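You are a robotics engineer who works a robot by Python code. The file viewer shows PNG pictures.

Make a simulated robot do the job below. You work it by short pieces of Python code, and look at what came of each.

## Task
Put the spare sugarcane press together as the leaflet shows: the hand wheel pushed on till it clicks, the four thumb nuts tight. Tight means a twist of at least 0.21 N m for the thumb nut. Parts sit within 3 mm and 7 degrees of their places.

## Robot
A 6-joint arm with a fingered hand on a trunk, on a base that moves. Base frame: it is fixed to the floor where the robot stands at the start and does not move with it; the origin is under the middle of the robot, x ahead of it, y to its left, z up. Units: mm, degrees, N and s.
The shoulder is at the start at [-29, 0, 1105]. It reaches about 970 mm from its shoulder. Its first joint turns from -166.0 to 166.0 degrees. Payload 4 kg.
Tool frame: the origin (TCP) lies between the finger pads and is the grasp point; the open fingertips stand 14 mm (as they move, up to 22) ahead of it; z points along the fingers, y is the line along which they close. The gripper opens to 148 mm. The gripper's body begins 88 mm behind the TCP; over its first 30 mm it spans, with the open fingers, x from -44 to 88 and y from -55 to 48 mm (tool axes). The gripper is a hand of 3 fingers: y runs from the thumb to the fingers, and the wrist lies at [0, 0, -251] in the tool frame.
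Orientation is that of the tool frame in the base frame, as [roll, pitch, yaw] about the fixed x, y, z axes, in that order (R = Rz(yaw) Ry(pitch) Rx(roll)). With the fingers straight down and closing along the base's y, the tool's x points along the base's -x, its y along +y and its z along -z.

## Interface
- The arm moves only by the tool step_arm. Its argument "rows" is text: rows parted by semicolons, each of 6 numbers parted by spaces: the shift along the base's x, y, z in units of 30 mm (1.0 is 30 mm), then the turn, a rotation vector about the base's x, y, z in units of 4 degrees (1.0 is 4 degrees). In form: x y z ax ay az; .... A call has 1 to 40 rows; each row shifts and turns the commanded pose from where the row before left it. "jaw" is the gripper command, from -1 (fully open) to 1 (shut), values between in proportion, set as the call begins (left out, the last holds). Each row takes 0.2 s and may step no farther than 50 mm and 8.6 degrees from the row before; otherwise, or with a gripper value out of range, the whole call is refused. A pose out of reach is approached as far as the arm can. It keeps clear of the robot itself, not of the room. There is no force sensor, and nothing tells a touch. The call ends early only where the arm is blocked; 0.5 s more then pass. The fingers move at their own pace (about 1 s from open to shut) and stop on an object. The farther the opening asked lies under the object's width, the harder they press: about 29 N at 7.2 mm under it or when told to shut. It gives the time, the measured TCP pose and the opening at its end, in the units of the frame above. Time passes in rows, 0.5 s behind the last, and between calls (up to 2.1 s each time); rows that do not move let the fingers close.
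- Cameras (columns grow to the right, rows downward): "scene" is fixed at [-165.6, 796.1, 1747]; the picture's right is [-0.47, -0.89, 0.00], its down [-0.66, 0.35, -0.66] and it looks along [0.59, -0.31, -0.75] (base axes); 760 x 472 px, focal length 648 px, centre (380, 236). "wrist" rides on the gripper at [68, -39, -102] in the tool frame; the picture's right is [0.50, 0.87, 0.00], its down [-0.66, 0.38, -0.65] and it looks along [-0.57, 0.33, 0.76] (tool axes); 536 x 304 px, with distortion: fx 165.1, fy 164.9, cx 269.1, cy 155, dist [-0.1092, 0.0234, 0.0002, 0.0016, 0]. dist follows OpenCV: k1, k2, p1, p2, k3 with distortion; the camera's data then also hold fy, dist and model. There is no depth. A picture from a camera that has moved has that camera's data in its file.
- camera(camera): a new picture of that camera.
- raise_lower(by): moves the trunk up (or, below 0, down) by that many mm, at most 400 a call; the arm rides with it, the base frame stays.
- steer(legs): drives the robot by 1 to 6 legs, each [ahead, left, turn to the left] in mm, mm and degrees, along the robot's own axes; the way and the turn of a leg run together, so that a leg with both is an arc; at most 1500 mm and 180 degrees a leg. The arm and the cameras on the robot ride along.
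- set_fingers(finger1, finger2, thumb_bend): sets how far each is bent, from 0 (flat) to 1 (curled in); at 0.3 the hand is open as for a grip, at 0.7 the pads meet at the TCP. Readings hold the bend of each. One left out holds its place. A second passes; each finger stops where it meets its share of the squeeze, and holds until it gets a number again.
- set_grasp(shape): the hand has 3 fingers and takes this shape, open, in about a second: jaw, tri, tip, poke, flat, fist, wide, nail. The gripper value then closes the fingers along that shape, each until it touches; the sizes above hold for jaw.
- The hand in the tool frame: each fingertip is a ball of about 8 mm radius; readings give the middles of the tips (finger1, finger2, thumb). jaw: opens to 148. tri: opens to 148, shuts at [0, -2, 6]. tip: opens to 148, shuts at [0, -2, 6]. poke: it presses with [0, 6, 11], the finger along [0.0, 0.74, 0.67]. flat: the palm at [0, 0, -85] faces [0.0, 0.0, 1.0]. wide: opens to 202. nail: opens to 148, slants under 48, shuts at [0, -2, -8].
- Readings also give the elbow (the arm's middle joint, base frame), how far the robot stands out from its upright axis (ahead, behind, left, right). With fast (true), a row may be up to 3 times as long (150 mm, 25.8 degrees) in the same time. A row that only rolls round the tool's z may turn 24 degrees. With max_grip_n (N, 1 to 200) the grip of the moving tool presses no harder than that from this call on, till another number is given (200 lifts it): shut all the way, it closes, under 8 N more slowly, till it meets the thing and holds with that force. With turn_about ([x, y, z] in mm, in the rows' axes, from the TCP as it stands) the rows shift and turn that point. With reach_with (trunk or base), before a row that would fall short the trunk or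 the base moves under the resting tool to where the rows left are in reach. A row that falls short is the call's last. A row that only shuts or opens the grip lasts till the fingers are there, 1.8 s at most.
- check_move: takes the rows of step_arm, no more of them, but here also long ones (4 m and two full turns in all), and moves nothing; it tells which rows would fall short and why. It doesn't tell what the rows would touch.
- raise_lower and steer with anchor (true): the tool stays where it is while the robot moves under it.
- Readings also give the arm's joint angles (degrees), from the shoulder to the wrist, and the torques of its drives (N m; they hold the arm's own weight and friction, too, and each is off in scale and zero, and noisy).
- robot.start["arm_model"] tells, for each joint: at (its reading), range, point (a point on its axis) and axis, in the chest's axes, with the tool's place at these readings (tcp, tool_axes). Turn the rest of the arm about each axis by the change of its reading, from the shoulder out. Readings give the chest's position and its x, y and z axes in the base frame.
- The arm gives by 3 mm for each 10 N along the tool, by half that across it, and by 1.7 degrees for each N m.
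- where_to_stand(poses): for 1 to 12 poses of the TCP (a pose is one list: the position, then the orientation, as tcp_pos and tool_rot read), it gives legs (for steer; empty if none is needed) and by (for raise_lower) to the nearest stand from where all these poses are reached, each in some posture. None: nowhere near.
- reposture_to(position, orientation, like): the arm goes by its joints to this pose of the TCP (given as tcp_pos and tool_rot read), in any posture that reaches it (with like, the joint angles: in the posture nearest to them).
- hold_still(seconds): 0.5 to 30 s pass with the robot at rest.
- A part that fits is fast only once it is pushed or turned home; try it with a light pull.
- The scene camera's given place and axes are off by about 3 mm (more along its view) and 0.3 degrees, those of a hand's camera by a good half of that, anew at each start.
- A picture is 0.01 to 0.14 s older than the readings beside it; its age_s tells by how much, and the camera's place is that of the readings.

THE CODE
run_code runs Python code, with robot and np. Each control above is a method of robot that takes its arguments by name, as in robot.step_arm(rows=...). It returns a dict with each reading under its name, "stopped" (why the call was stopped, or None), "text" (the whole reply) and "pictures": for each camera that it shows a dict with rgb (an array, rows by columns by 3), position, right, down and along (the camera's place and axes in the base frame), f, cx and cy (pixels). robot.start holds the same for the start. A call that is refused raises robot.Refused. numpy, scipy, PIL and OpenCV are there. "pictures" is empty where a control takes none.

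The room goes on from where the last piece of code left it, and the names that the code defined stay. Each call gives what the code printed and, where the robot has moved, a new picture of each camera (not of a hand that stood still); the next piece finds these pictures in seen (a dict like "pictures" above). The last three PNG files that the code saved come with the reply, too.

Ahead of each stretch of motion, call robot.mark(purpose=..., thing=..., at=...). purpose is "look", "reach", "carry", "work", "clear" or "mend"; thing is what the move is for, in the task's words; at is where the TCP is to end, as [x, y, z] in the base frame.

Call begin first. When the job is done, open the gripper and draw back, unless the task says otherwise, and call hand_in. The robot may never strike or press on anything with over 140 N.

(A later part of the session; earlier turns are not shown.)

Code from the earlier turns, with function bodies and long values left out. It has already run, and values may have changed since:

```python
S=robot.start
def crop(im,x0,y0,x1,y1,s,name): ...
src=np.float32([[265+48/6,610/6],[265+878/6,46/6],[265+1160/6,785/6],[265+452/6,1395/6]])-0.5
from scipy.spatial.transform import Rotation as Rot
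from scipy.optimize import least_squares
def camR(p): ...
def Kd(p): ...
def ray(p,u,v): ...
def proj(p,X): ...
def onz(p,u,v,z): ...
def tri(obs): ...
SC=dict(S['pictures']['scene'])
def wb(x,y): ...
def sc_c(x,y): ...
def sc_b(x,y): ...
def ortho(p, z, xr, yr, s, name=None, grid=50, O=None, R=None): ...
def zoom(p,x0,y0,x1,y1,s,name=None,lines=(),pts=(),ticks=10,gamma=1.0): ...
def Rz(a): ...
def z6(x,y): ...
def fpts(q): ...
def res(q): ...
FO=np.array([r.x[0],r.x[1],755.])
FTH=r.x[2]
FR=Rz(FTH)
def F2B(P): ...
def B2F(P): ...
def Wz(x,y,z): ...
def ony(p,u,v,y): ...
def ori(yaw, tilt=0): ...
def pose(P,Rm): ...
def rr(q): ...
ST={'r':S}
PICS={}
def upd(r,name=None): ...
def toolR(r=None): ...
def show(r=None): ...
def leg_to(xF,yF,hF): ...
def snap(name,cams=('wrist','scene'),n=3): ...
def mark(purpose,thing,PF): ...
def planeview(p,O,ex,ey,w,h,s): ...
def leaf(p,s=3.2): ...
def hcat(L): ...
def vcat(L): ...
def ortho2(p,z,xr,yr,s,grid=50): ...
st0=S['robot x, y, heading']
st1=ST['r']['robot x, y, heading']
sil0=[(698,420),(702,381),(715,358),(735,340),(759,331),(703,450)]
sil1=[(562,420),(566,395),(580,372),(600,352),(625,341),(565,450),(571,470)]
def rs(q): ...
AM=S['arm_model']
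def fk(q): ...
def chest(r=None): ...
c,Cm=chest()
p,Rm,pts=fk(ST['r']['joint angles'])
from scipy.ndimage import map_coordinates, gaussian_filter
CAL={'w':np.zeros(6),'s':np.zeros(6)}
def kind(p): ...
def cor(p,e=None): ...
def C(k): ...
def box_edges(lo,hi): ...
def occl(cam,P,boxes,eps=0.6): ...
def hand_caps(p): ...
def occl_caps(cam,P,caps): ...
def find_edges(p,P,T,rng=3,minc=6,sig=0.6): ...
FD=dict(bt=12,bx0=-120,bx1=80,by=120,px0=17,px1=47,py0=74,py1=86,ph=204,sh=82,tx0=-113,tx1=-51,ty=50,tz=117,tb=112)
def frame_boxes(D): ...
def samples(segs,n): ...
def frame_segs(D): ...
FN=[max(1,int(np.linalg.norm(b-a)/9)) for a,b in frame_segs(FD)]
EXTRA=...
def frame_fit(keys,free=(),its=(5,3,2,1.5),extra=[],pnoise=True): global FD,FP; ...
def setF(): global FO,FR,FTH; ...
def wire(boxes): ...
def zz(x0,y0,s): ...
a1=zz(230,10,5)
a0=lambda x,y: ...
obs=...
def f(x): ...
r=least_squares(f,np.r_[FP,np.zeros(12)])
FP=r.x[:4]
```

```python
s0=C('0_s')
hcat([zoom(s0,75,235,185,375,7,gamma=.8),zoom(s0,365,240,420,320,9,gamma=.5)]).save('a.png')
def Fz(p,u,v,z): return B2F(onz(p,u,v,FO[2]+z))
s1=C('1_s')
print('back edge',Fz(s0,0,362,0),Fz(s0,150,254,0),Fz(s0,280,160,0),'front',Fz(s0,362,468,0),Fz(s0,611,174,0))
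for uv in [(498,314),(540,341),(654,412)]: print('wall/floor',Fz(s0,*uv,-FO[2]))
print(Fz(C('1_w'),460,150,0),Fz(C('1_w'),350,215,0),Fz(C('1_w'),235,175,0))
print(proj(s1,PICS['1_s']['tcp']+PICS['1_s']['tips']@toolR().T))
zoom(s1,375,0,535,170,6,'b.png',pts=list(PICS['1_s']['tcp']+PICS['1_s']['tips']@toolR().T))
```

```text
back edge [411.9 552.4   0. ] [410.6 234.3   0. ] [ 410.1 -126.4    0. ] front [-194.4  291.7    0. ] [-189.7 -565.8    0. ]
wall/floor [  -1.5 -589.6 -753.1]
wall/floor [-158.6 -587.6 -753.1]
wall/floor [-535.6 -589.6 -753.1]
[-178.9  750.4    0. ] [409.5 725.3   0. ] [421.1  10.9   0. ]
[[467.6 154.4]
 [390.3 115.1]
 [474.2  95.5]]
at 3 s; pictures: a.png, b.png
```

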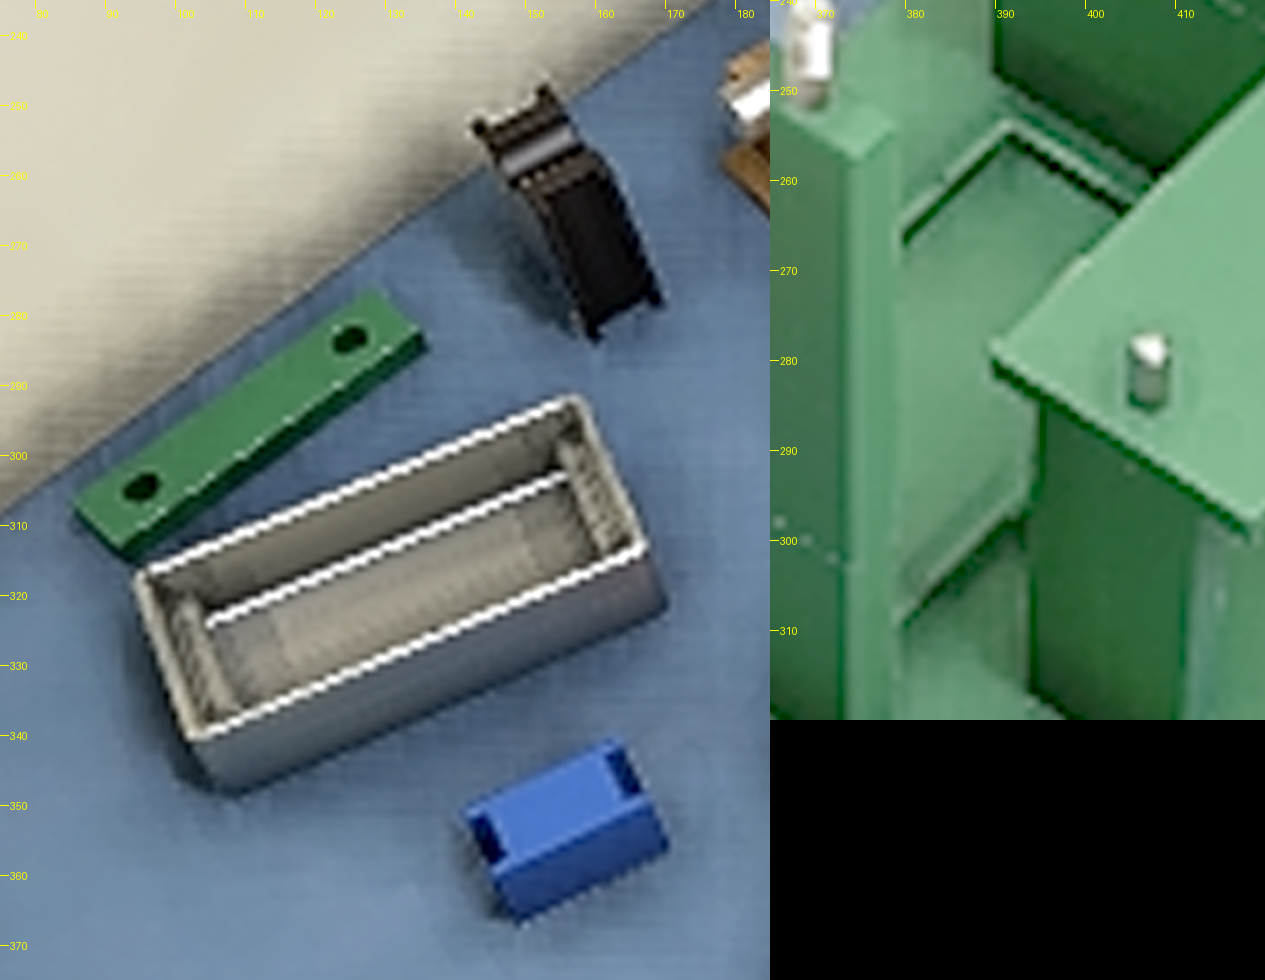

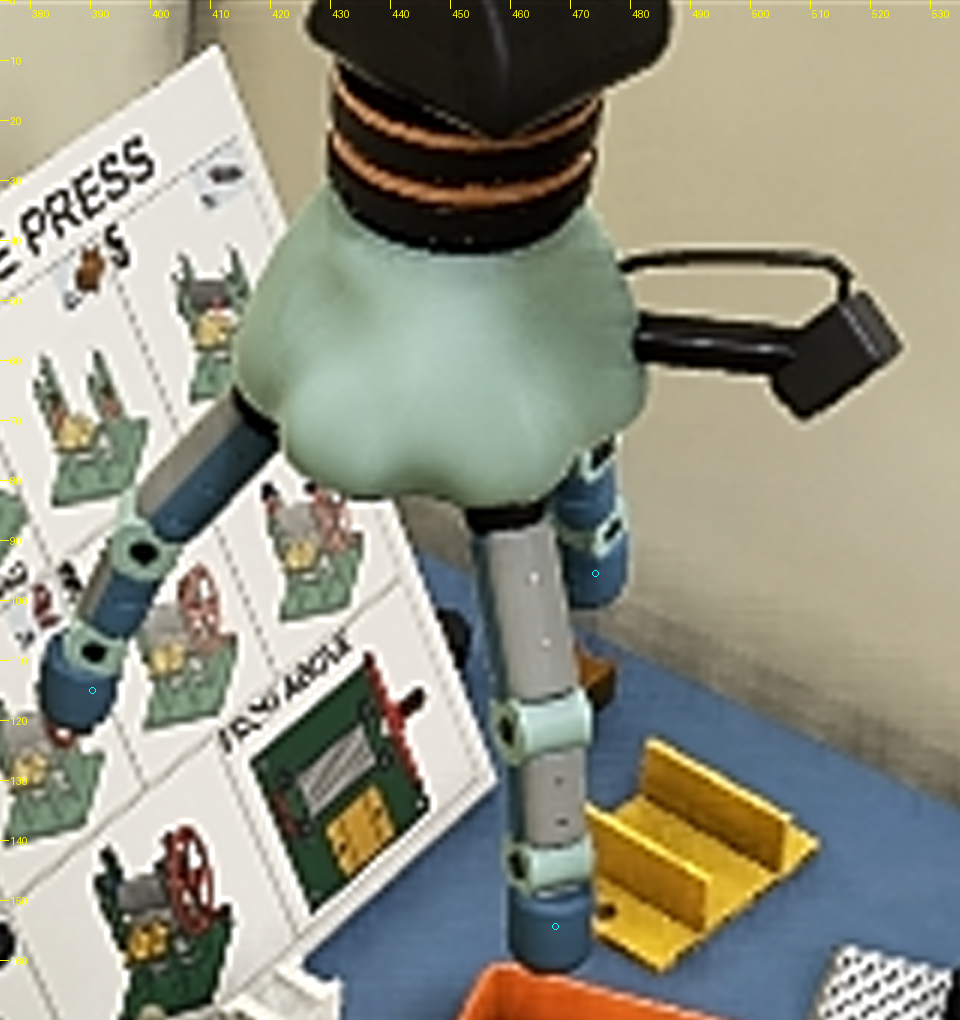

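```python
def fitpts(fn,x0,obs):
    def f(x):
        P=fn(x); return np.concatenate([proj(c,F2B(P[i]))[0]-uv for c,i,uv in obs])
    r=least_squares(f,x0); return r.x,round(float(r.fun.std()),2)
a=zz(75,235,7)
def trayf(x):
    cx,cy,th,w,l,h=x; P=np.array([[w,l,h],[w,-l,h],[-w,-l,h],[-w,l,h],[-w,l,0],[-w,-l,0]])*[.5,.5,1]; return P@Rz(th).T+[cx,cy,0]
print('tray',*fitpts(trayf,[300,355,-18,55,120,40],[(s0,i,a(*uv)) for i,uv in enumerate([(133,571),(579,392),(649,549),(193,745),(228,798),(671,607)])]))
b=lambda x,y:(365+(x-770)/9,240+y/9)
for z in(16,18): print('rim',z,Fz(s0,*b(1011,132),z),Fz(s0,*b(1008,118),z),Fz(s0,*b(905,232),z),Fz(s0,*b(1125,205),z))
print('rim foot',Fz(s0,*b(1011,147),12),Fz(s0,*b(903,628),12),Fz(s0,*b(1015,522),12))
# finger 2 joints
Rt=toolR(); tcp=PICS['1_s']['tcp']; ua=np.array([-.866,.5,0]); ub=np.array([.5,.866,0])
c=zz(375,0,6)
for n,uv,off in [('pip',(143,551),9),('dip',(95,652),9),('base',(258,412),0),('mid',(200,470),0),('tipend',(80,733),0)]:
    o=Rt.T@(s1['position']-tcp); d=Rt.T@ray(s1,*c(*uv)); X=o+d*(off-o@ub)/(d@ub); print(n,round(X@ua,1),round(X[2],1))
for n,uv in [('cam1',(805,420)),('cam2',(903,347)),('cam3',(860,292)),('cable',(835,258)),('arm',(640,330))]:
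    o=Rt.T@(s1['position']-tcp); d=Rt.T@ray(s1,*c(*uv)); X=o+d*(0-o@ub)/(d@ub); print(n,round(X@ua,1),round(X[2],1))
print('leaflet',ony(s0,*src[0],-50),ony(s0,*src[1],-470),Fz(s0,*src[2],3),Fz(s0,*src[3],3),Fz(s0,273.5,193.5,3))
print(tri([(s0,*src[1]),(C('1_w'),10,156)]),B2F(tri([(s0,*src[1]),(C('1_w'),10,156)])[0]),B2F(tri([(s0,*src[0]),(C('1_w'),218.5,216.5)])[0]))
```

```text
tray [297.7 353.4 -20.4  58.7 115.8  26. ] 0.18
rim 16 [ 31.6 -61.5  16. ] [ 34.6 -64.2  16. ] [ 31.7 -25.3  16. ] [ -0.  -61.3  16. ]
rim 18 [ 30.6 -60.2  18. ] [ 33.6 -62.8  18. ] [ 30.6 -24.1  18. ] [ -1. -60.  18.]
rim foot [ 31.  -60.8  12. ] [-31.7  51.8  12. ] [-32.6  16.6  12. ]
pip 69.2 -45.2
dip 80.5 -13.3
base 43.8 -81.7
mid 57.0 -63.8
tipend 85.1 20.1
cam1 -83.4 -93.5
cam2 -102.2 -115.1
cam3 -90.4 -128.1
cable -83.6 -136.1
arm -42.8 -113.2
leaflet [311.3 -50.  256.2] [ 313.5 -470.   262.3] [ 157.9 -467.8    3. ] [157.6 -48.8   3. ] [341.7 -39.8   3. ]
(array([ 952.2,  124. , 1014.7]), array([ 0.3, -0.5,  1.6, -0.1])) [ 315.1 -473.1  261.6] [301.4 -42.1 265.3]
at 3 s; pictures: none, as the robot has not moved
```

```python
from scipy.spatial.transform import Slerp
def down(phi,lean=0,toward=180):
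    """hand down, finger2 (camera's view) toward F-angle phi; the wrist leans by 'lean' toward F-angle 'toward'. In F axes."""
    R=Rz(phi+150)@np.diag([1,-1,-1.]); t=np.radians(toward)
    return Rot.from_rotvec(np.radians(lean)*np.array([-np.sin(t),np.cos(t),0])).as_matrix()@R
UA=np.array([-np.sqrt(3)/2,.5,0]); UB=np.array([.5,np.sqrt(3)/2,0]); UZ=np.array([0,0,1.])
def cur(): return B2F(ST['r']['tcp_pos']),FR.T@toolR()
def ik(P,R,q0=None,r=None,ch=None):
    c,Cm=ch or chest(r); q0=np.array(q0 if q0 is not None else ST['r']['joint angles'],float); idx=[0,1,3,4,5,6]
    pt=Cm.T@(F2B(P)-c); Rt=Cm.T@FR@R
    def f(x):
        q=q0.copy(); q[idx]=x; p,Rm,_=fk(q); return np.r_[p-pt,Rot.from_matrix(Rm@Rt.T).as_rotvec()*300]
    s=least_squares(f,q0[idx]); q=q0.copy(); q[idx]=s.x; return q,float(np.linalg.norm(s.fun))
def plan(wps,v=40,w=8.0,start=None,ease=True,rnd=0.35):
    P0,R0=start or cur(); Ps=[P0];Rs=[R0];vs=[]
    for wp in wps:
        Ps.append(np.array(wp[0],float)); Rs.append(Rs[-1] if len(wp)<2 or wp[1] is None else wp[1]); vs.append(wp[2] if len(wp)>2 else v)
    t=[0]
    for i in range(len(wps)):
        t.append(t[-1]+max(np.linalg.norm(Ps[i+1]-Ps[i])/vs[i],np.degrees(Rot.from_matrix(Rs[i+1]@Rs[i].T).magnitude())/w,1e-3))
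    t=np.array(t); T=t[-1]; Ps=np.array(Ps); sl=Slerp(t,Rot.from_matrix(Rs))
    ramp=min(2.0,T/2) if ease else 0; n=max(1,int(np.ceil(T+ramp)))
    tt=np.linspace(0,n,n*20+1); sp=np.minimum(1,np.minimum(tt,n-tt)/max(ramp,1e-6)+1e-6); s=np.r_[0,np.cumsum((sp[1:]+sp[:-1])/2)]; s=(s/s[-1]*T)[::20].clip(0,T)
    def at(x): return np.stack([np.interp(x,t,Ps[:,k]) for k in range(3)],-1)
    h=np.minimum(np.minimum(s,T-s),rnd*3)
    P=np.mean([at(s+h*o) for o in np.linspace(-1,1,7)],0)
    return P,sl(s).as_matrix()
def rows_of(P,R):
    o=[]
    for i in range(1,len(P)):
        d=FR@(P[i]-P[i-1])/30; a=FR@np.degrees(Rot.from_matrix(R[i]@R[i-1].T).as_rotvec())/4
        o.append(' '.join('%.4f'%x for x in np.r_[d,a]))
    return o
def jawv(opening): return float(np.clip(1-opening/74.,-1,1))
def preview(wps,**k):
    P,R=plan(wps,**k); q=ST['r']['joint angles']; Q=[];E=[]
    for p,r in zip(P,R):
        q,e=ik(p,r,q); Q.append(q);E.append(e)
    Q=np.array(Q); print(len(P)-1,'rows; qmin',Q.min(0),'qmax',Q.max(0),'end',Q[-1],'err',round(max(E),1))
def go(wps,opening=None,jaw=None,hold=0,force=None,check=True,quiet=False,**k):
    P,R=plan(wps,**k); rows=rows_of(P,R)+['0 0 0 0 0 0']*hold
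    if check:
        t=robot.check_move(rows='; '.join(rows[:40]))['text']
        if 'would fall short' in t: raise Exception(t)
    kw={}
    if opening is not None: kw['jaw']=jawv(opening)
    if jaw is not None: kw['jaw']=jaw
    if force is not None: kw['max_grip_n']=force
    for i in range(0,len(rows),40):
        r=upd(robot.step_arm(rows='; '.join(rows[i:i+40]),**kw)); kw={}
        if r['stopped']: print('STOPPED',r['text']); break
    if not quiet:
        p,Rm=cur(); print('err',p-P[-1],np.degrees(Rot.from_matrix(Rm@R[-1].T).as_rotvec()).round(2))
    return r
print('wall corner',ony(s0,406,3,-588),ony(s0,440,78,-588))
L=leg_to(-325,150,0); print(L)
r=upd(robot.steer(legs=[L])); show()
preview([((305,190,300),down(-90)),((309,349,160),down(-200.4))])
```

```text
wall corner [ 416.1 -588.   185.2] [ 299.6 -588.    21.8]
[120.4, 180.2, -0.8]
t 5.2 stop None tcpF [ 80.1  89.3 375.9] rot [180.0, 0.0, -157.7] w 147.9 bend [0.3, 0.3, 0.3] 
 tips [[70.7, 40.7, 6.6], [-71.3, 41.0, 6.2], [1.0, -81.9, 6.2]] 
 q [8.7, 1.2, 0.0, 101.3, 1.4, 69.0, -99.1] tq [-0.45, -11.09, 0.18, -7.26, 0.01, 0.07, 0.06] 
 robotF [-323.8  149.6] -0.1 chestF [-382.9  150.1  356.9] [-256.0, 61.0] [487.0, 289.0, 333.0, 260.0]
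31 rows; qmin [-17.2   1.3   0.   45.2  -2.7  68.9 -99.2] qmax [  8.8  55.2   0.  101.2   1.4  80.5 158.2] end [-17.2  55.2   0.   45.2  -2.7  71.3 158.2] err 0.0
at 5 s; pictures: scene, wrist
```

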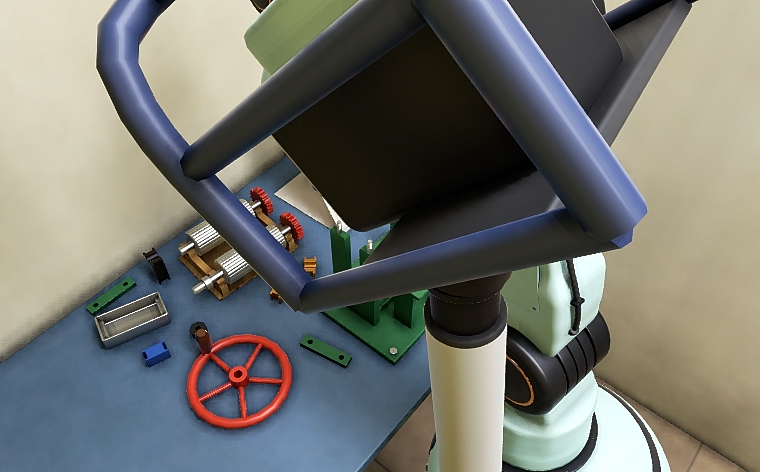

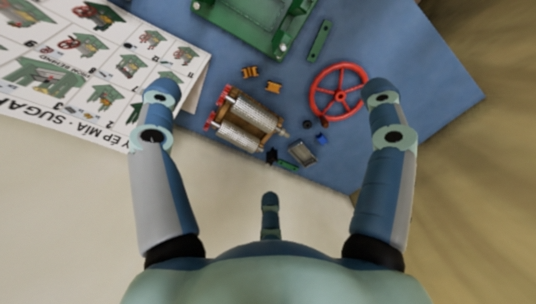

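```python
snap('2',('wrist',))
mark('reach','juice tray',(286,358,29))
go([((300,215,290),down(-48))],opening=110); show(); snap('3',('wrist',))
def wv(k,s=2.6,gamma=.8,**kw): return zoom(C(k),0,0,536,280,s,ticks=20,gamma=gamma,**kw)
wv('3_w').save('a.png')
```

```text
err [-1.1  0.3 -0.4] [-0.1  0.3  0.3]
t 8.0 stop None tcpF [298.9 215.3 289.6] rot [-179.7, 0.0, 124.7] w 105.5 bend [0.4, 0.4, 0.42] 
 tips [[53.4, 31.7, 6.1], [-54.2, 31.1, 6.2], [0.6, -63.0, 6.0]] 
 q [-6.3, 41.0, 0.0, 50.9, -1.0, 79.9, -5.9] tq [-1.07, -22.38, 0.2, -7.44, 0.18, 0.05, -0.01] 
 robotF [-323.7  149.9] -0.1 chestF [-382.9  150.1  356.9] [-256.0, 61.0] [684.0, 290.0, 333.0, 260.0]
at 8 s; pictures: scene, wrist, a.png
```

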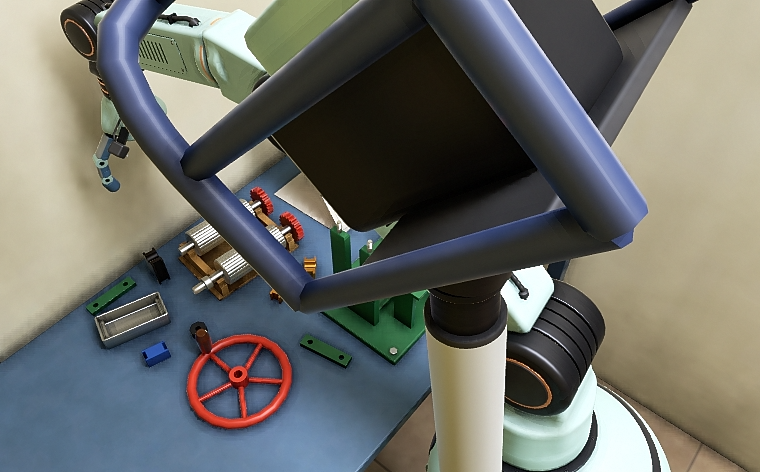

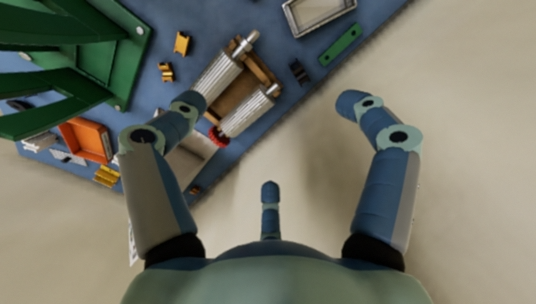

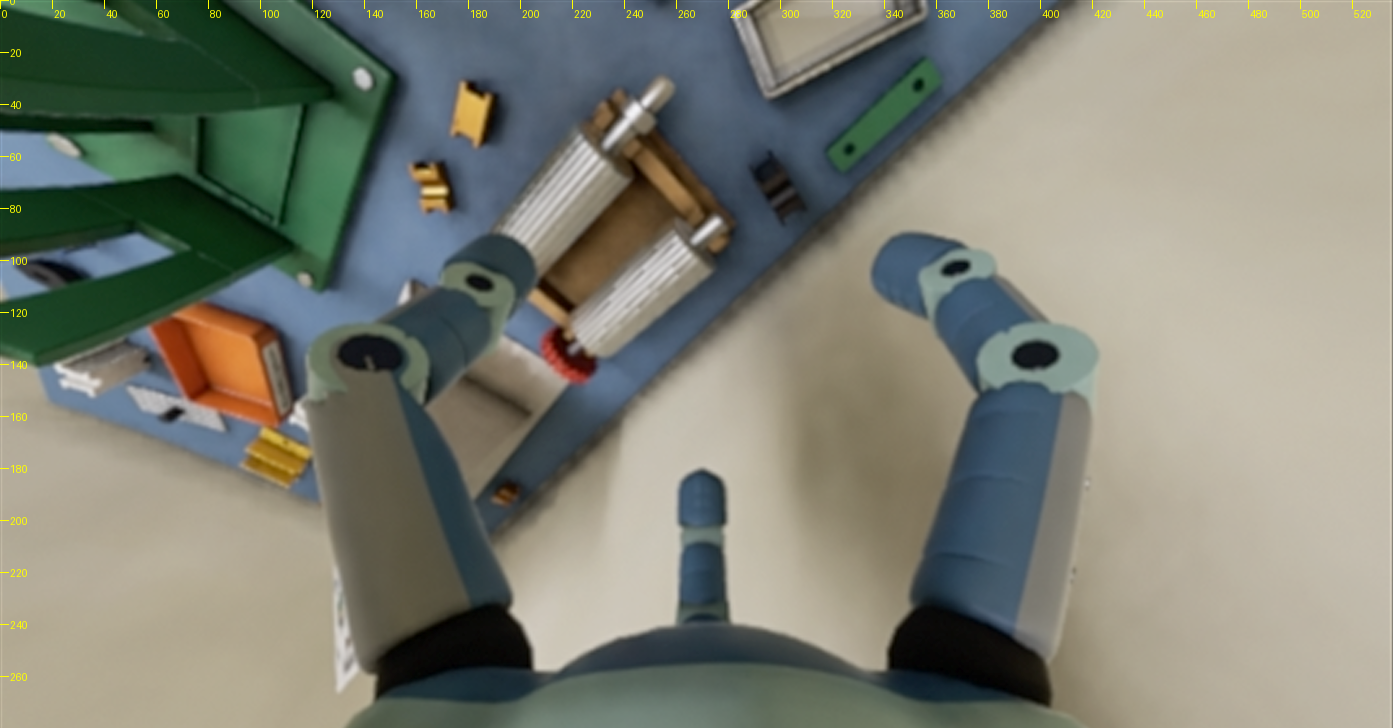

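```python
frame_fit(['0_s','0_w','1_w','2_w','3_w'],free=['px0','px1','py0','py1','ph','sh','tx0','tx1','tz'],its=(2,1.5,1.5))
s0=C('0_s')
print('bronze4',Fz(C('3_w'),194.5,189.5,10))
tr,_=fitpts(trayf,[300,355,-18,55,120,40],[(s0,i,a(*uv)) for i,uv in enumerate([(133,571),(579,392),(649,549),(193,745),(228,798),(671,607)])]); print(tr)
def obox(cx,cy,th,w,l,h,z0=0): return [F2B(np.array(e)@Rz(th).T+[cx,cy,z0]) for e in box_edges((-w/2,-l/2,0),(w/2,l/2,h))]
hcat([zoom(C('3_w'),170,150,230,210,9,gamma=.6),zoom(C('3_w'),270,0,380,90,6,lines=obox(*tr))]).save('a.png')
```

```text
rms [('0_s', 412, 0.13), ('0_w', 121, 0.2), ('1_w', 360, 0.38), ('2_w', 144, 0.68), ('3_w', 206, 0.62)]
FP [478.79 439.65 752.17  22.36] 
w [ 0.26  1.31  1.13 -0.41  0.22  0.15] 
s [ 0.73  0.82 -0.76  0.29 -0.29 -0.09] 
 {'bt': 12.0, 'bx0': -120.0, 'bx1': 80.0, 'by': 120.0, 'px0': 15.93, 'px1': 47.01, 'py0': 72.63, 'py1': 85.97, 'ph': 207.68, 'sh': 81.63, 'tx0': -112.78, 'tx1': -50.61, 'ty': 50.0, 'tz': 118.86, 'tb': 112.0} 
 [[-0.09  0.02  0.04  0.01  0.04 -0.  ]
 [ 0.09 -0.19 -0.12 -0.08 -0.03 -0.02]
 [ 0.02  0.14  0.19  0.04  0.   -0.03]
 [-0.01  0.09 -0.07  0.    0.    0.05]]
bronze4 [ 371.9 -294.9   10. ]
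[297.1 353.3 -20.4  58.5 115.7  26. ]
at 8 s; pictures: a.png
```

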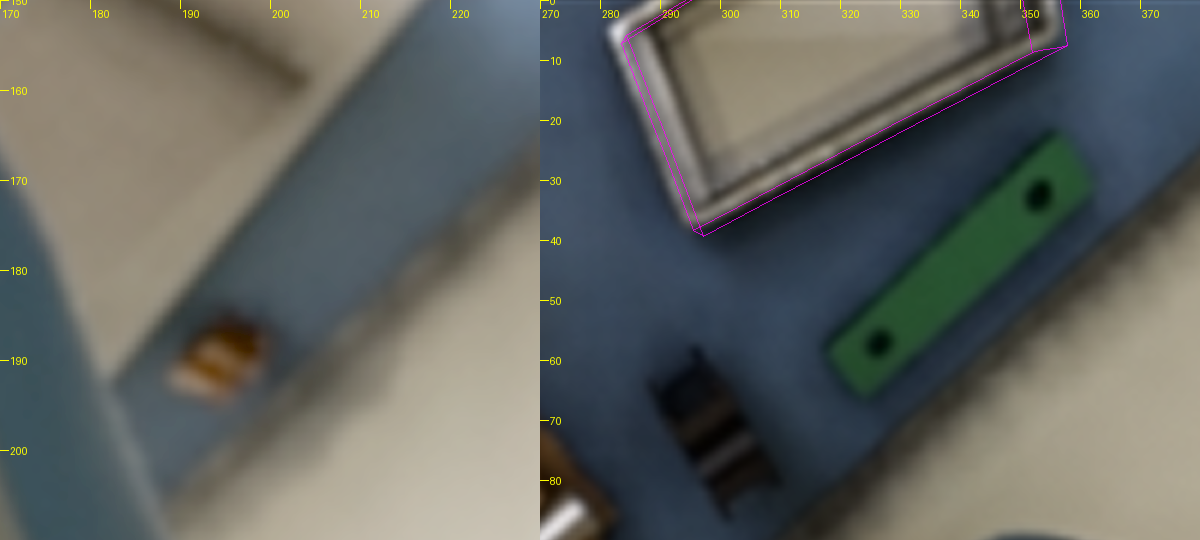

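```python
vcat([zoom(C('3_w'),0,0,200,150,5,lines=wire(frame_boxes(FD)),gamma=.6,ticks=20),zoom(C('2_w'),160,0,360,75,5,lines=wire(frame_boxes(FD)),gamma=.6,ticks=20)]).save('a.png')
```

```text
at 8 s; pictures: a.png
```

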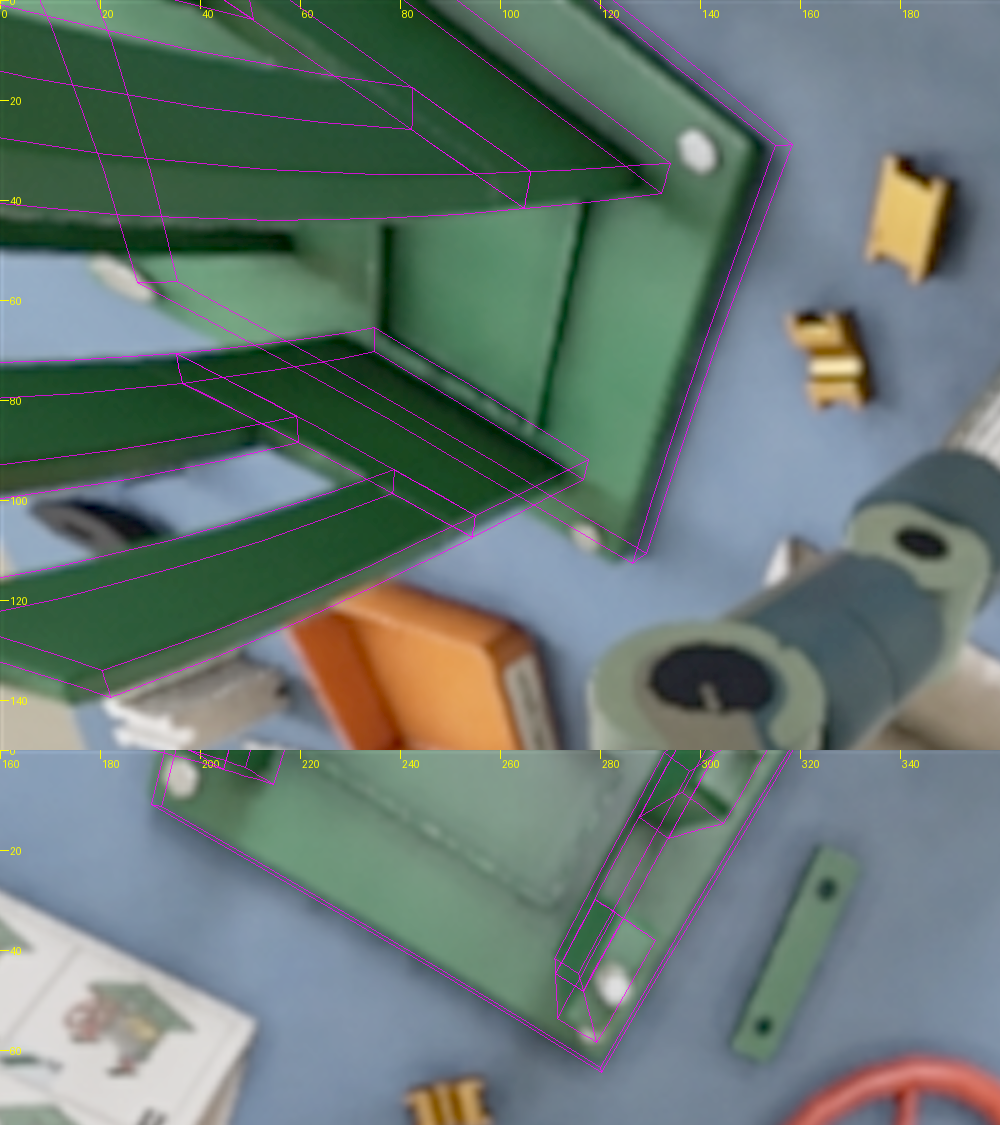

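```python
def blob(k,u,v,r=4,dark=False):
    im=PICS[k]['rgb'].astype(float); g=im.sum(2) if dark else im[...,[0,2]].sum(2)
    for _ in range(3):
        yy,xx=np.mgrid[max(0,int(v)-r-3):int(v)+r+4,max(0,int(u)-r-3):int(u)+r+4]; d=np.hypot(xx-u,yy-v); a=g[yy,xx]; bg=np.median(a[(d>r)&(d<r+2)])
        w=(bg-a if dark else a-bg); w=np.clip(w/w[d<r].max(),0.25,.75)-.25; w=w*(d<=r); u,v=(w*xx).sum()/w.sum(),(w*yy).sum()/w.sum()
    return np.array([u,v])
FEAT={'bRL':[('3_w',139.6,30.2,6),('0_s',320.3,298.6,5)],'bRR':[('3_w',117,107.3,4),('2_w',196.2,5.5,5),('1_w',244.5,90.6,4),('0_w',341.4,163.8,3)],
'bFR':[('3_w',24.5,55.5,9),('1_w',277.6,28.2,5),('0_w',361.8,126.8,3),('0_s',462.5,275.8,5)],'bFL':[('1_w',344,77,4),('0_s',393,350.3,5)],
'hA1':[('2_w',325.3,27.6,3),('1_w',342.2,106,2),('0_s',341,356.8,4)],'hA2':[('2_w',312.6,55.2,3),('0_s',309.8,341.5,4)],
'hB1':[('3_w',326.5,57.2,4),('0_s',124.9,283.4,3)],'hB2':[('3_w',353,32.5,4),('0_s',95.1,304.6,3)]}
FOBS=[(n,k,blob(k,u,v,r,n[0]=='h')) for n,L in FEAT.items() for k,u,v,r in L]
keys=['0_w','1_w','2_w','3_w']
def f(x,ret=False):
    def cam(k):
        e=x[10:16] if k[-1]=='s' else x[4:10]+x[33+6*keys.index(k):39+6*keys.index(k)]
        c=cor(PICS[k],e)
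        if k[-1]=='w': c['cx']=c['cx']+x[30]; c['cy']=c['cy']+x[31]; c['f']=c['f']*(1+x[32]/100); c['fy']=c['fy']*(1+x[32]/100)
        return c
    Pn={'bRL':(x[16],x[18],x[19]),'bRR':(x[16],-x[18],x[19]),'bFL':(x[17],x[18],x[19]),'bFR':(x[17],-x[18],x[19]),'hA1':(x[20],x[21],x[28]),'hA2':(x[22],x[23],x[28]),'hB1':(x[24],x[25],x[28]),'hB2':(x[26],x[27],x[28])}
    o=[(proj(cam(k),Rz(x[3])@Pn[n]+x[:3])[0]-uv)/.25 for n,k,uv in FOBS]+[(proj(cam(k),Rz(x[3])@P+x[:3])[0]-uv)/(.6 if k[-1]=='s' else 1) for k,P,uv in obs]
    return np.r_[np.concatenate(o),x[4:7]/1.5,x[7:10]/.25,x[10:13]/3,x[13:16]/.3,x[29],x[30:32]/1,x[32]/.3,(x[33:].reshape(-1,6)/[.4,.4,.4,.15,.15,.15]).ravel()]
x0=np.r_[FP,np.zeros(12),66,-106,106,16,-40,170,25,180,385,310,385,375,8,0,0,0,0,np.zeros(24)]
r=least_squares(f,x0)
with np.printoptions(precision=2): print(r.x[:4],r.x[4:10],r.x[10:16],r.x[16:29],r.x[30:33],r.x[33:].reshape(-1,6),sep='\n'); print([(n,k,e) for (n,k,_),e in zip(FOBS,r.fun.reshape(-1)[:2*len(FOBS)].reshape(-1,2)*.25)])
```

```text
[476.95 439.7  755.66  22.55]
[-1.77 -0.57 -0.1  -0.12 -0.21 -0.25]
[ 0.12  3.53 -4.73  0.14 -0.35  0.02]
[  64.94 -106.1   106.23   16.72  -40.87  168.84   22.49  180.7   380.51  311.64  382.25  376.45    6.02]
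[0.05 0.53 0.31]
[[-0.05 -0.02  0.06 -0.06  0.1   0.03]
 [-0.01 -0.03 -0.24 -0.03 -0.06  0.08]
 [-0.1   0.16  0.09  0.21  0.09  0.09]
 [ 0.03 -0.15  0.09 -0.17 -0.21 -0.29]]
[('bRL', '3_w', array([-0.29,  0.45])), ('bRL', '0_s', array([0.11, 0.23])), ('bRR', '3_w', array([ 0.26, -0.15])), ('bRR', '2_w', array([-0.09,  0.06])), ('bRR', '1_w', array([-0.01,  0.16])), ('bRR', '0_w', array([-0.08, -0.46])), ('bFR', '3_w', array([ 0.1 , -0.39])), ('bFR', '1_w', array([-0.21, -0.16])), ('bFR', '0_w', array([-0.17,  0.22])), ('bFR', '0_s', array([ 0.28, -0.23])), ('bFL', '1_w', array([0.3 , 0.14])), ('bFL', '0_s', array([-0.16, -0.17])), ('hA1', '2_w', array([-0.1 ,  0.04])), ('hA1', '1_w', array([-0.08,  0.04])), ('hA1', '0_s', array([0.06, 0.15])), ('hA2', '2_w', array([0.11, 0.06])), ('hA2', '0_s', array([ 0.05, -0.08])), ('hB1', '3_w', array([ 0.17, -0.04])), ('hB1', '0_s', array([ 0.15, -0.05])), ('hB2', '3_w', array([-0.08, -0.04])), ('hB2', '0_s', array([-0.08, -0.06]))]
at 8 s; pictures: none, as the robot has not moved
```

```python
FP=r.x[:4].copy(); CAL['w']=r.x[4:10].copy(); CAL['s']=r.x[10:16].copy(); setF()
for i,k in enumerate(keys): PICS[k]['e']=r.x[33+6*i:39+6*i].copy()
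DC=np.array([0.,0.5,0.3])
def cor(p,e=None,dc=None):
    e=CAL[kind(p)]+p.get('e',0) if e is None else e; dc=DC if dc is None else dc
    q=dict(p); R0=camR(p); U,_,Vt=np.linalg.svd(R0); R0=U@Vt
    R=Rot.from_rotvec(np.radians(e[3:6])).as_matrix()@R0
    q['position']=p['position']+R0.T@e[:3]; q['right'],q['down'],q['along']=R
    if kind(p)=='s': q['cx']=379.5; q['cy']=235.5
    else: q['cx']=p['cx']+dc[0]; q['cy']=p['cy']+dc[1]; q['f']=p['f']*(1+dc[2]/100); q['fy']=p['fy']*(1+dc[2]/100)
    return q
def frame_fit(keys,free=(),its=(2,1.5,1.5),extra=[],fixed=False):
    global FP,FD,DC
    x=np.r_[FP,CAL['w'],CAL['s'],DC,[FD[k] for k in free],np.concatenate([PICS[k].get('e',np.zeros(6)) for k in keys])]; nf=19+len(free); x00=x.copy()
    act=np.arange(nf if fixed else 0,len(x))
    def un(x):
        D=dict(FD); D.update(zip(free,x[19:nf])); P,T=samples(frame_segs(D),FN); R=Rz(x[3])
        cams=[cor(PICS[k],(x[4:10] if k[-1]=='w' else x[10:16])+x[nf+6*i:nf+6*i+6],x[16:19]) for i,k in enumerate(keys)]
        return D,P,P@R.T+x[:3],T@R.T,cams
    for rng in its:
        D,Pf,P,T,cams=un(x); M=[]
        for k,c in zip(keys,cams):
            uv,n,ok,b=find_edges(c,P,T,rng)
            ok&=~occl((c['position']-x[:3])@Rz(x[3]),Pf,frame_boxes(D)+EXTRA+PICS[k].get('occ',[])+extra)
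            if 'tcp' in c: ok&=~occl_caps(c['position'],P,hand_caps(c))
            M.append((uv[ok],n[ok],ok,np.minimum(b[ok]/20,1)))
        def f(xa):
            xx=x.copy(); xx[act]=xa; D,Pf,P,T,cams=un(xx)
            o=[((proj(c,P[m[2]])-m[0])*m[1]).sum(1)*m[3]/0.4 for c,m in zip(cams,M)]
            o=[np.sign(a)*np.sqrt(np.log1p(a*a))*.5 for a in o]
            pn=np.concatenate([xx[nf+6*i:nf+6*i+6]/(np.array([.4]*3+[.18]*3) if k[-1]=='w' else 1e-3) for i,k in enumerate(keys)])
            return np.r_[np.concatenate(o),xx[4:7]/1.5,xx[7:10]/.25,xx[10:13]/3,xx[13:16]/.3,xx[16:18]/.6,xx[18]/.3,pn]
        x[act]=least_squares(f,x[act],x_scale='jac',max_nfev=15).x
    D,Pf,P,T,cams=un(x)
    print('rms',[(k,len(m[0]),round(float(np.median(np.abs(((proj(c,P[m[2]])-m[0])*m[1]).sum(1)))),2)) for k,c,m in zip(keys,cams,M)])
    FP=x[:4].copy(); CAL['w']=x[4:10].copy(); CAL['s']=x[10:16].copy(); DC=x[16:19].copy(); FD={k:round(float(v),2) for k,v in D.items()}
    for i,k in enumerate(keys): PICS[k]['e']=x[nf+6*i:nf+6*i+6].copy()
    with np.printoptions(precision=2):
        if not fixed: print('FP',FP,'w',CAL['w'],'s',CAL['s'],DC,'\n',FD)
        print(x[nf:].reshape(-1,6)[[k[-1]=='w' for k in keys]])
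    setF()
FREE=['px0','px1','py0','py1','ph','sh','tx0','tx1','tz','bx1','bt']
frame_fit(['0_s','0_w','1_w','2_w','3_w'],free=FREE)
s0=C('0_s')
tr,_=fitpts(trayf,[300,355,-18,55,120,40],[(s0,i,a(*uv)) for i,uv in enumerate([(133,571),(579,392),(649,549),(193,745),(228,798),(671,607)])]); print(tr)
print('bronze4',Fz(C('3_w'),194.5,189.5,10))
hcat([zoom(C('3_w'),60,0,200,120,5,lines=wire(frame_boxes(FD)),gamma=.6,ticks=20),zoom(C('3_w'),270,0,380,90,6,lines=obox(*tr))]).save('a.png')
```

```text
rms [('0_s', 412, 0.13), ('0_w', 112, 0.16), ('1_w', 358, 0.33), ('2_w', 139, 0.25), ('3_w', 209, 0.24)]
FP [476.78 439.01 757.98  22.4 ] w [-0.01 -1.1  -0.87 -0.09 -0.02 -0.08] s [ 0.87  0.4  -0.72  0.22 -0.36 -0.02] [ 0.1  -0.2  -0.02] 
 {'bt': 12.17, 'bx0': -120.0, 'bx1': 78.01, 'by': 120.0, 'px0': 15.79, 'px1': 46.88, 'py0': 72.49, 'py1': 85.76, 'ph': 205.24, 'sh': 80.91, 'tx0': -112.52, 'tx1': -50.7, 'ty': 50.0, 'tz': 117.68, 'tb': 112.0}
[[-0.04 -0.02  0.01 -0.02  0.07  0.03]
 [-0.02 -0.04 -0.08 -0.17 -0.06 -0.13]
 [-0.04  0.04  0.02  0.16  0.05  0.13]
 [ 0.09 -0.06 -0.02 -0.02 -0.07 -0.07]]
[294.7 352.  -20.3  58.2 115.   25.8]
bronze4 [ 373.2 -286.1   10. ]
at 8 s; pictures: a.png
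```

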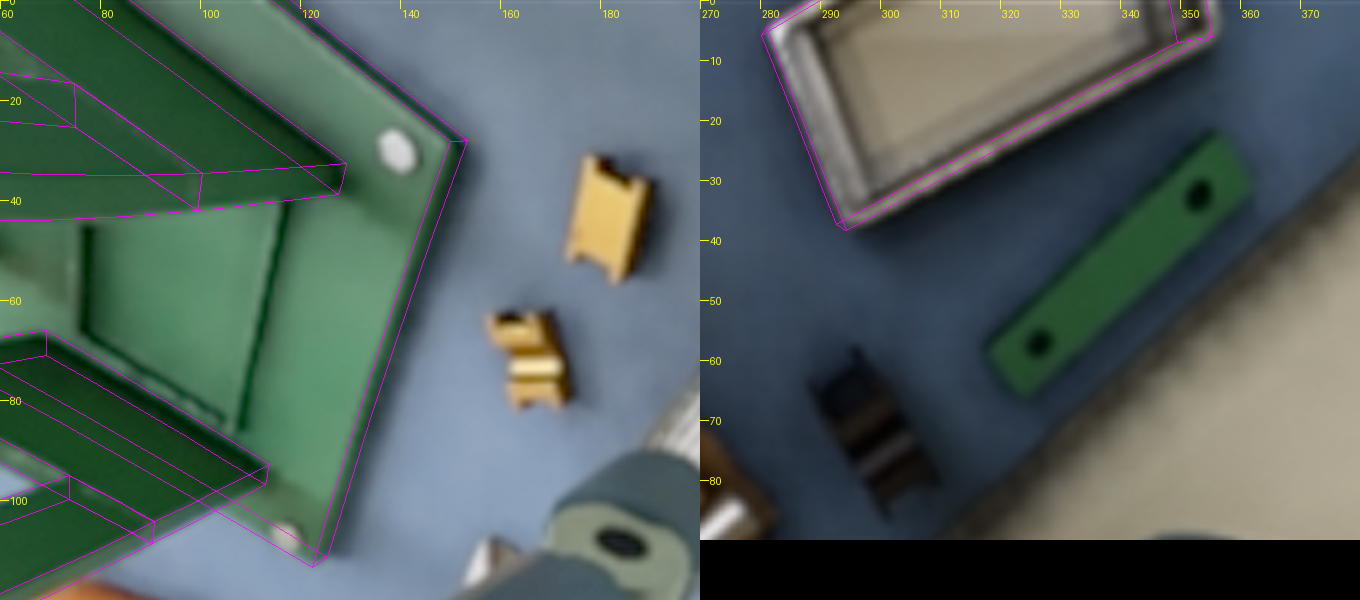

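```python
go([((283,356,200),down(-25)),((283,356,90),down(-20.3))]); show(); snap('4',('wrist',))
wv('4_w',lines=obox(*tr)).save('a.png')
```

```text
err [2.2 0.7 0.1] [ 0.1 -0.2 -0.4]
t 10.3 stop None tcpF [285.2 356.7  90.1] rot [179.8, 0.1, 151.7] w 105.5 bend [0.4, 0.4, 0.42] 
 tips [[53.4, 31.7, 6.1], [-54.2, 31.1, 6.2], [0.6, -63.0, 6.0]] 
 q [-18.3, 54.2, 0.0, 58.8, -3.3, 58.6, -19.5] tq [-1.56, -23.9, 0.17, -6.54, 0.09, -0.02, 0.06] 
 robotF [-319.7  150.2] -0.1 chestF [-379.1  150.3  352. ] [-256.0, 61.0] [683.0, 290.0, 333.0, 260.0]
at 10 s; pictures: scene, wrist, a.png
```

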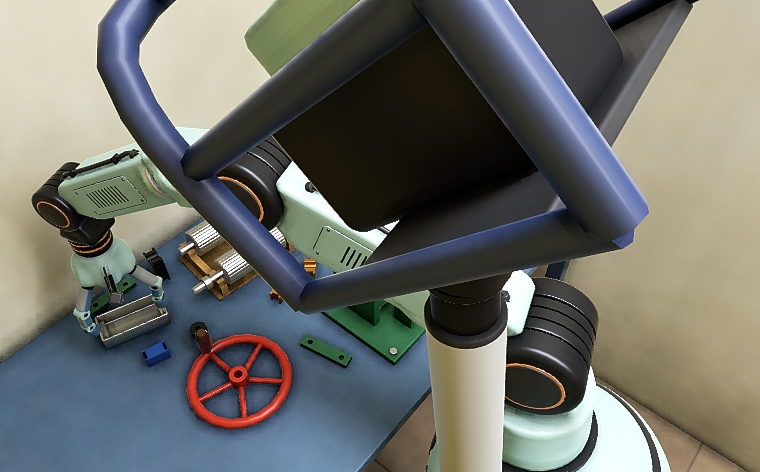

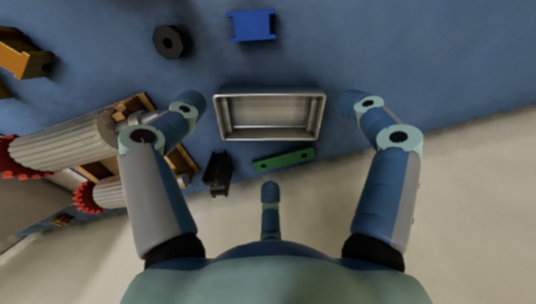

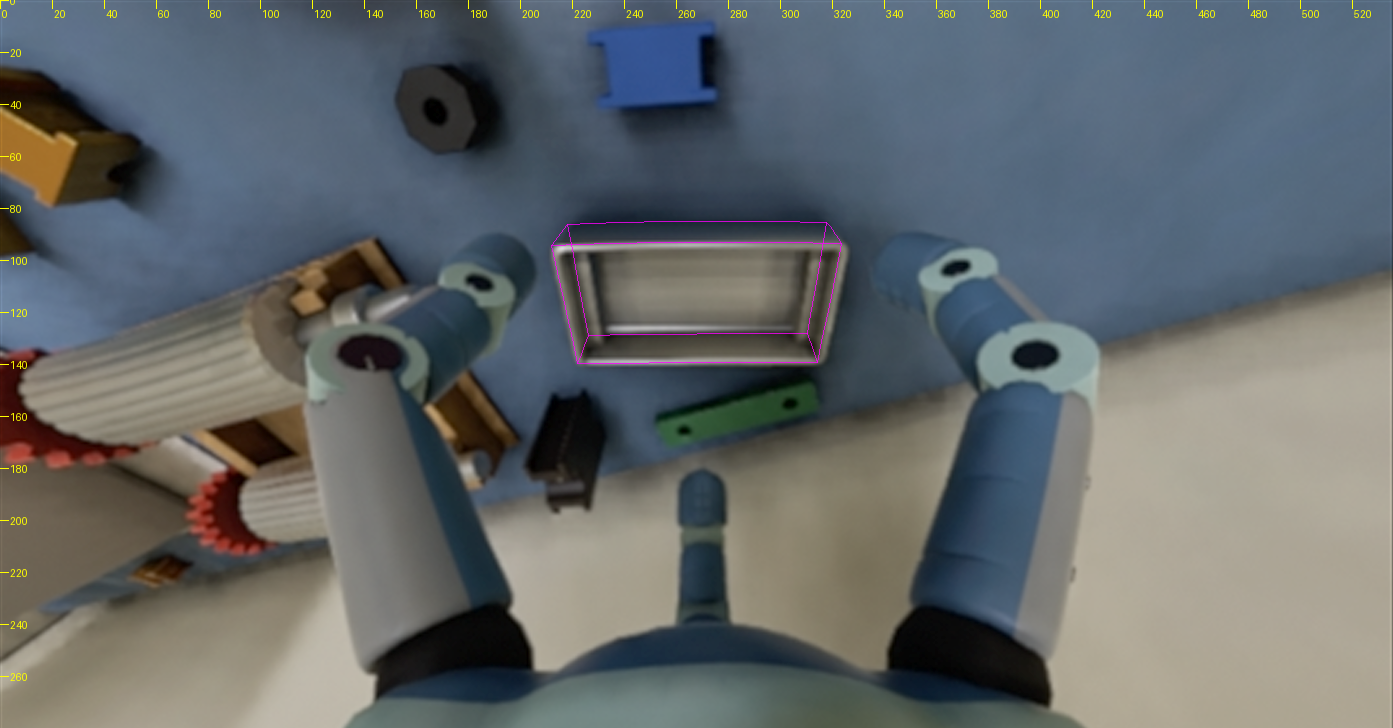

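```python
for o in ([('4_w',263,165.3,3),('3_w',326.5,57.2,4)],[('4_w',303.8,155.2,3),('3_w',353,32.5,4)]):
    X,e=tri([(C(k),*blob(k,u,v,r,True)) for k,u,v,r in o]); print(B2F(X),e)
X,e=tri([(C('4_w'),*blob('4_w',167.3,42.7,7,True)),(C('2_w'),*blob('2_w',307.5,124.3,2,True))]); print('nut',B2F(X),e)
print('bronze4',B2F(tri([(C('4_w'),62,219.5),(C('3_w'),194.3,189.7)])[0]))
print('blue',B2F(tri([(C('4_w'),252.5,24.5),(s0,75+552/7,235+802/7)])[0]))
def obj_fit(ks,segfn,x0,prior,its=(3,2,1.5),boxes=None,minc=6,sp=4,caps=True,verbose=True):
    """segfn(x)->list of segments in F; boxes(x)->(boxes,R,t) self occluders"""
    x=np.array(x0,float); N=[max(1,int(np.linalg.norm(np.array(b)-a)/sp)) for a,b in segfn(x)]; cams=[C(k) for k in ks]
    for rng in its:
        P,T=samples(segfn(x),N); M=[]
        for c in cams:
            uv,n,ok,b=find_edges(c,F2B(P),T@FR.T,rng,minc)
            if boxes:
                for bx,R,t in boxes(x): ok&=~occl((B2F(c['position'])-t)@R,(P-t)@R,bx)
            if caps and 'tcp' in c: ok&=~occl_caps(c['position'],F2B(P),hand_caps(c))
            M.append((uv[ok],n[ok],ok,np.minimum(b[ok]/20,1)))
        def f(xx):
            P,T=samples(segfn(xx),N); o=np.concatenate([((proj(c,F2B(P[m[2]]))-m[0])*m[1]).sum(1)*m[3]/.4 for c,m in zip(cams,M)])
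            return np.r_[np.sign(o)*np.sqrt(np.log1p(o*o)),(xx-x0)/prior]
        x=least_squares(f,x,x_scale='jac',max_nfev=20).x
    P,T=samples(segfn(x),N)
    if verbose:
        with np.printoptions(precision=2): print('fit',x,[(len(m[0]),round(float(np.median(np.abs(((proj(c,F2B(P[m[2]]))-m[0])*m[1]).sum(1)))),2)) for c,m in zip(cams,M)])
    return x
def trayseg(x):
    cx,cy,th,w,l,h=x; P=np.array([[w,l,h],[w,-l,h],[-w,-l,h],[-w,l,h]])*[.5,.5,1]@Rz(th).T+[cx,cy,0]; return [(P[i],P[(i+1)%4]) for i in range(4)]
t2=obj_fit(['4_w','3_w'],trayseg,tr,[5,5,3,3,3,5],its=(1.5,1.5))
```

```text
[378.8 311.3   6.5] [-0.1 -0.   0.1 -0. ]
[380.4 376.2   6.4] [-0.1 -0.   0.1 -0. ]
nut [189.1 290.1  15.3] [ 0.   0.2  0.1 -0. ]
bronze4 [ 374.2 -285.2   11.4]
blue [207.4 370.4  24. ]
fit [294.76 351.32 -20.45  59.42 115.62  25.67] [(84, 0.1), (44, 0.12)]
at 10 s; pictures: none, as the robot has not moved
```

```python
go([((283,355.5,21),down(-20.4))],v=22)
r=upd(robot.step_arm(rows='0 0 0 0 0 0',jaw=1,max_grip_n=20)); show(); snap('5',('wrist',))
t3=obj_fit(['5_w'],trayseg,t2,[5,5,3,.2,.2,.2],its=(3,1.5,1.5))
wv('5_w',lines=obox(*t3)).save('a.png')
```

```text
err [-2.  -2.5 -0.4] [-0.1 -0.2  0.2]
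t 13.9 stop None tcpF [280.9 353.3  20.7] rot [179.8, 0.2, 152.2] w 64.5 bend [0.59, 0.49, 0.52] 
 tips [[30.1, 6.6, 3.3], [-40.1, 23.1, 6.0], [-0.3, -38.5, 3.7]] 
 q [-17.9, 60.2, 0.0, 58.6, -3.4, 52.8, -20.1] tq [-1.39, -24.26, 0.22, -6.34, 0.13, -0.03, 0.02] 
 robotF [-319.7  150.2] -0.1 chestF [-379.1  150.3  352. ] [-256.0, 61.0] [676.0, 290.0, 333.0, 260.0]
fit [294.46 349.26 -16.79  59.37 115.62  25.65] [(30, 0.1)]
at 14 s; pictures: scene, wrist, a.png
```

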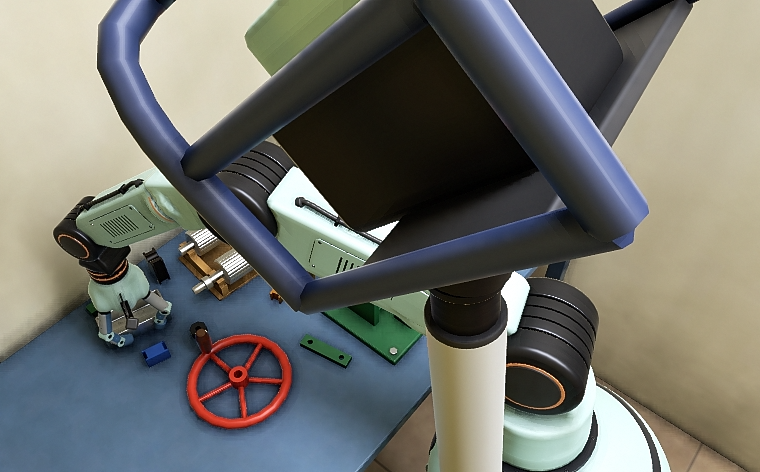

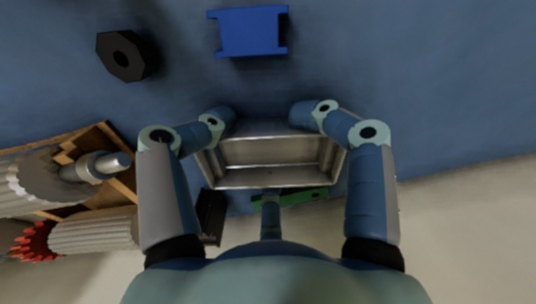

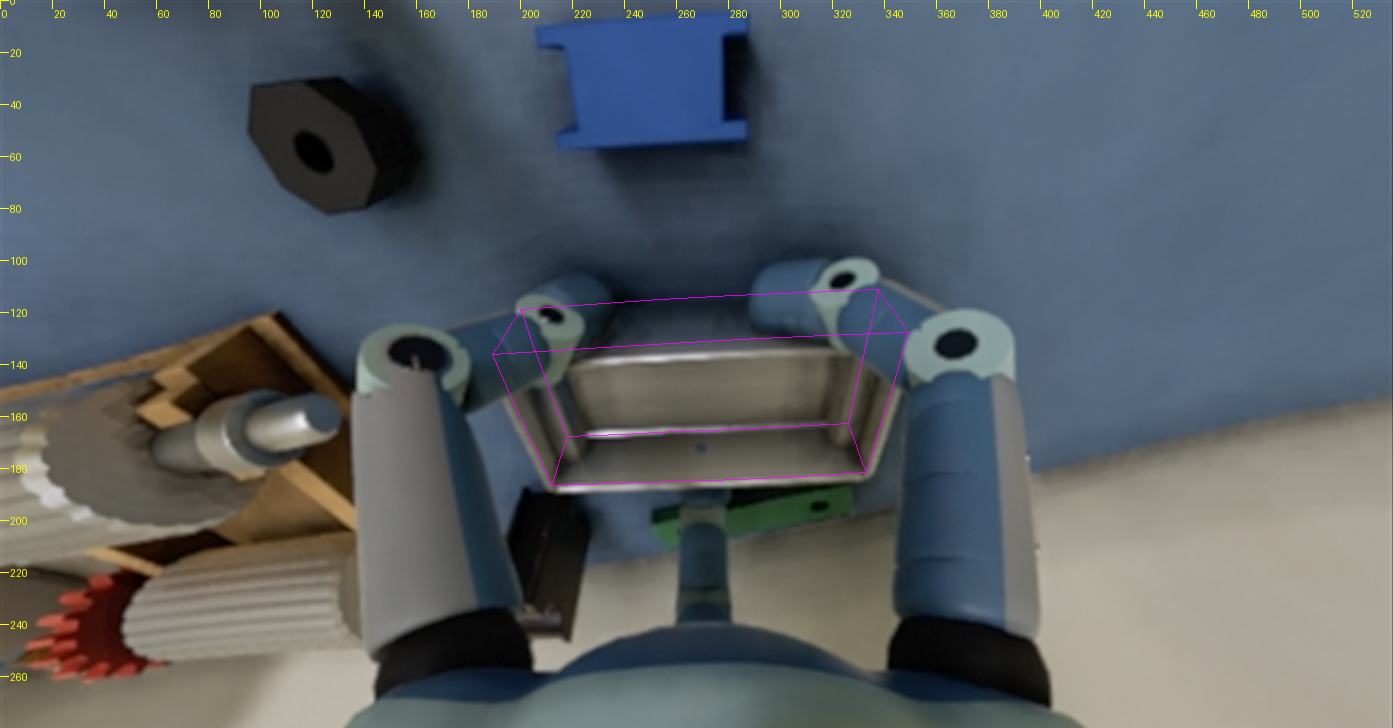

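```python
c5=C('5_w')
print(proj(c5,F2B([[189.1,290.1,15.3],[380.4,376.2,6.4]])),blob('5_w',120.5,58,12,True),blob('5_w',315,194.5,3,True))
X,e=tri([(C('4_w'),*blob('4_w',167.3,42.7,7,True)),(c5,*blob('5_w',120.5,58,12,True))]); print('nut',B2F(X),e)
c,Cm=chest(); p,Rm,pts=fk(ST['r']['joint angles']); print('fk',B2F(c+Cm@p))
mark('carry','juice tray',(12,0,35))
go([((278,353,70),None,20),((230,330,200),down(-35))]); show(); snap('6',('wrist',))
wv('6_w').save('a.png')
```

```text
[[123.3  59. ]
 [315.3 193.6]] [120.5  58.4] [315.  194.5]
nut [189.3 293.2  20.7] [-0.2 -0.3  0.3  0.5]
fk [280.5 354.1  21.8]
err [ 1.7  2.1 -2. ] [ 0.2  0.2 -0.1]
t 16.0 stop None tcpF [231.7 332.1 198. ] rot [-179.9, -0.3, 137.3] w 63.9 bend [0.61, 0.48, 0.53] 
 tips [[27.3, 5.9, 2.9], [-43.3, 22.1, 7.0], [-0.2, -36.1, 3.8]] 
 q [-18.0, 36.3, 0.0, 75.1, -2.7, 60.5, -5.8] tq [-1.13, -20.8, 0.18, -7.45, 0.16, 0.14, 0.02] 
 robotF [-319.7  150.2] -0.1 chestF [-378.9  150.3  352. ] [-256.0, 61.0] [619.0, 290.0, 333.0, 260.0]
at 16 s; pictures: scene, wrist, a.png
```

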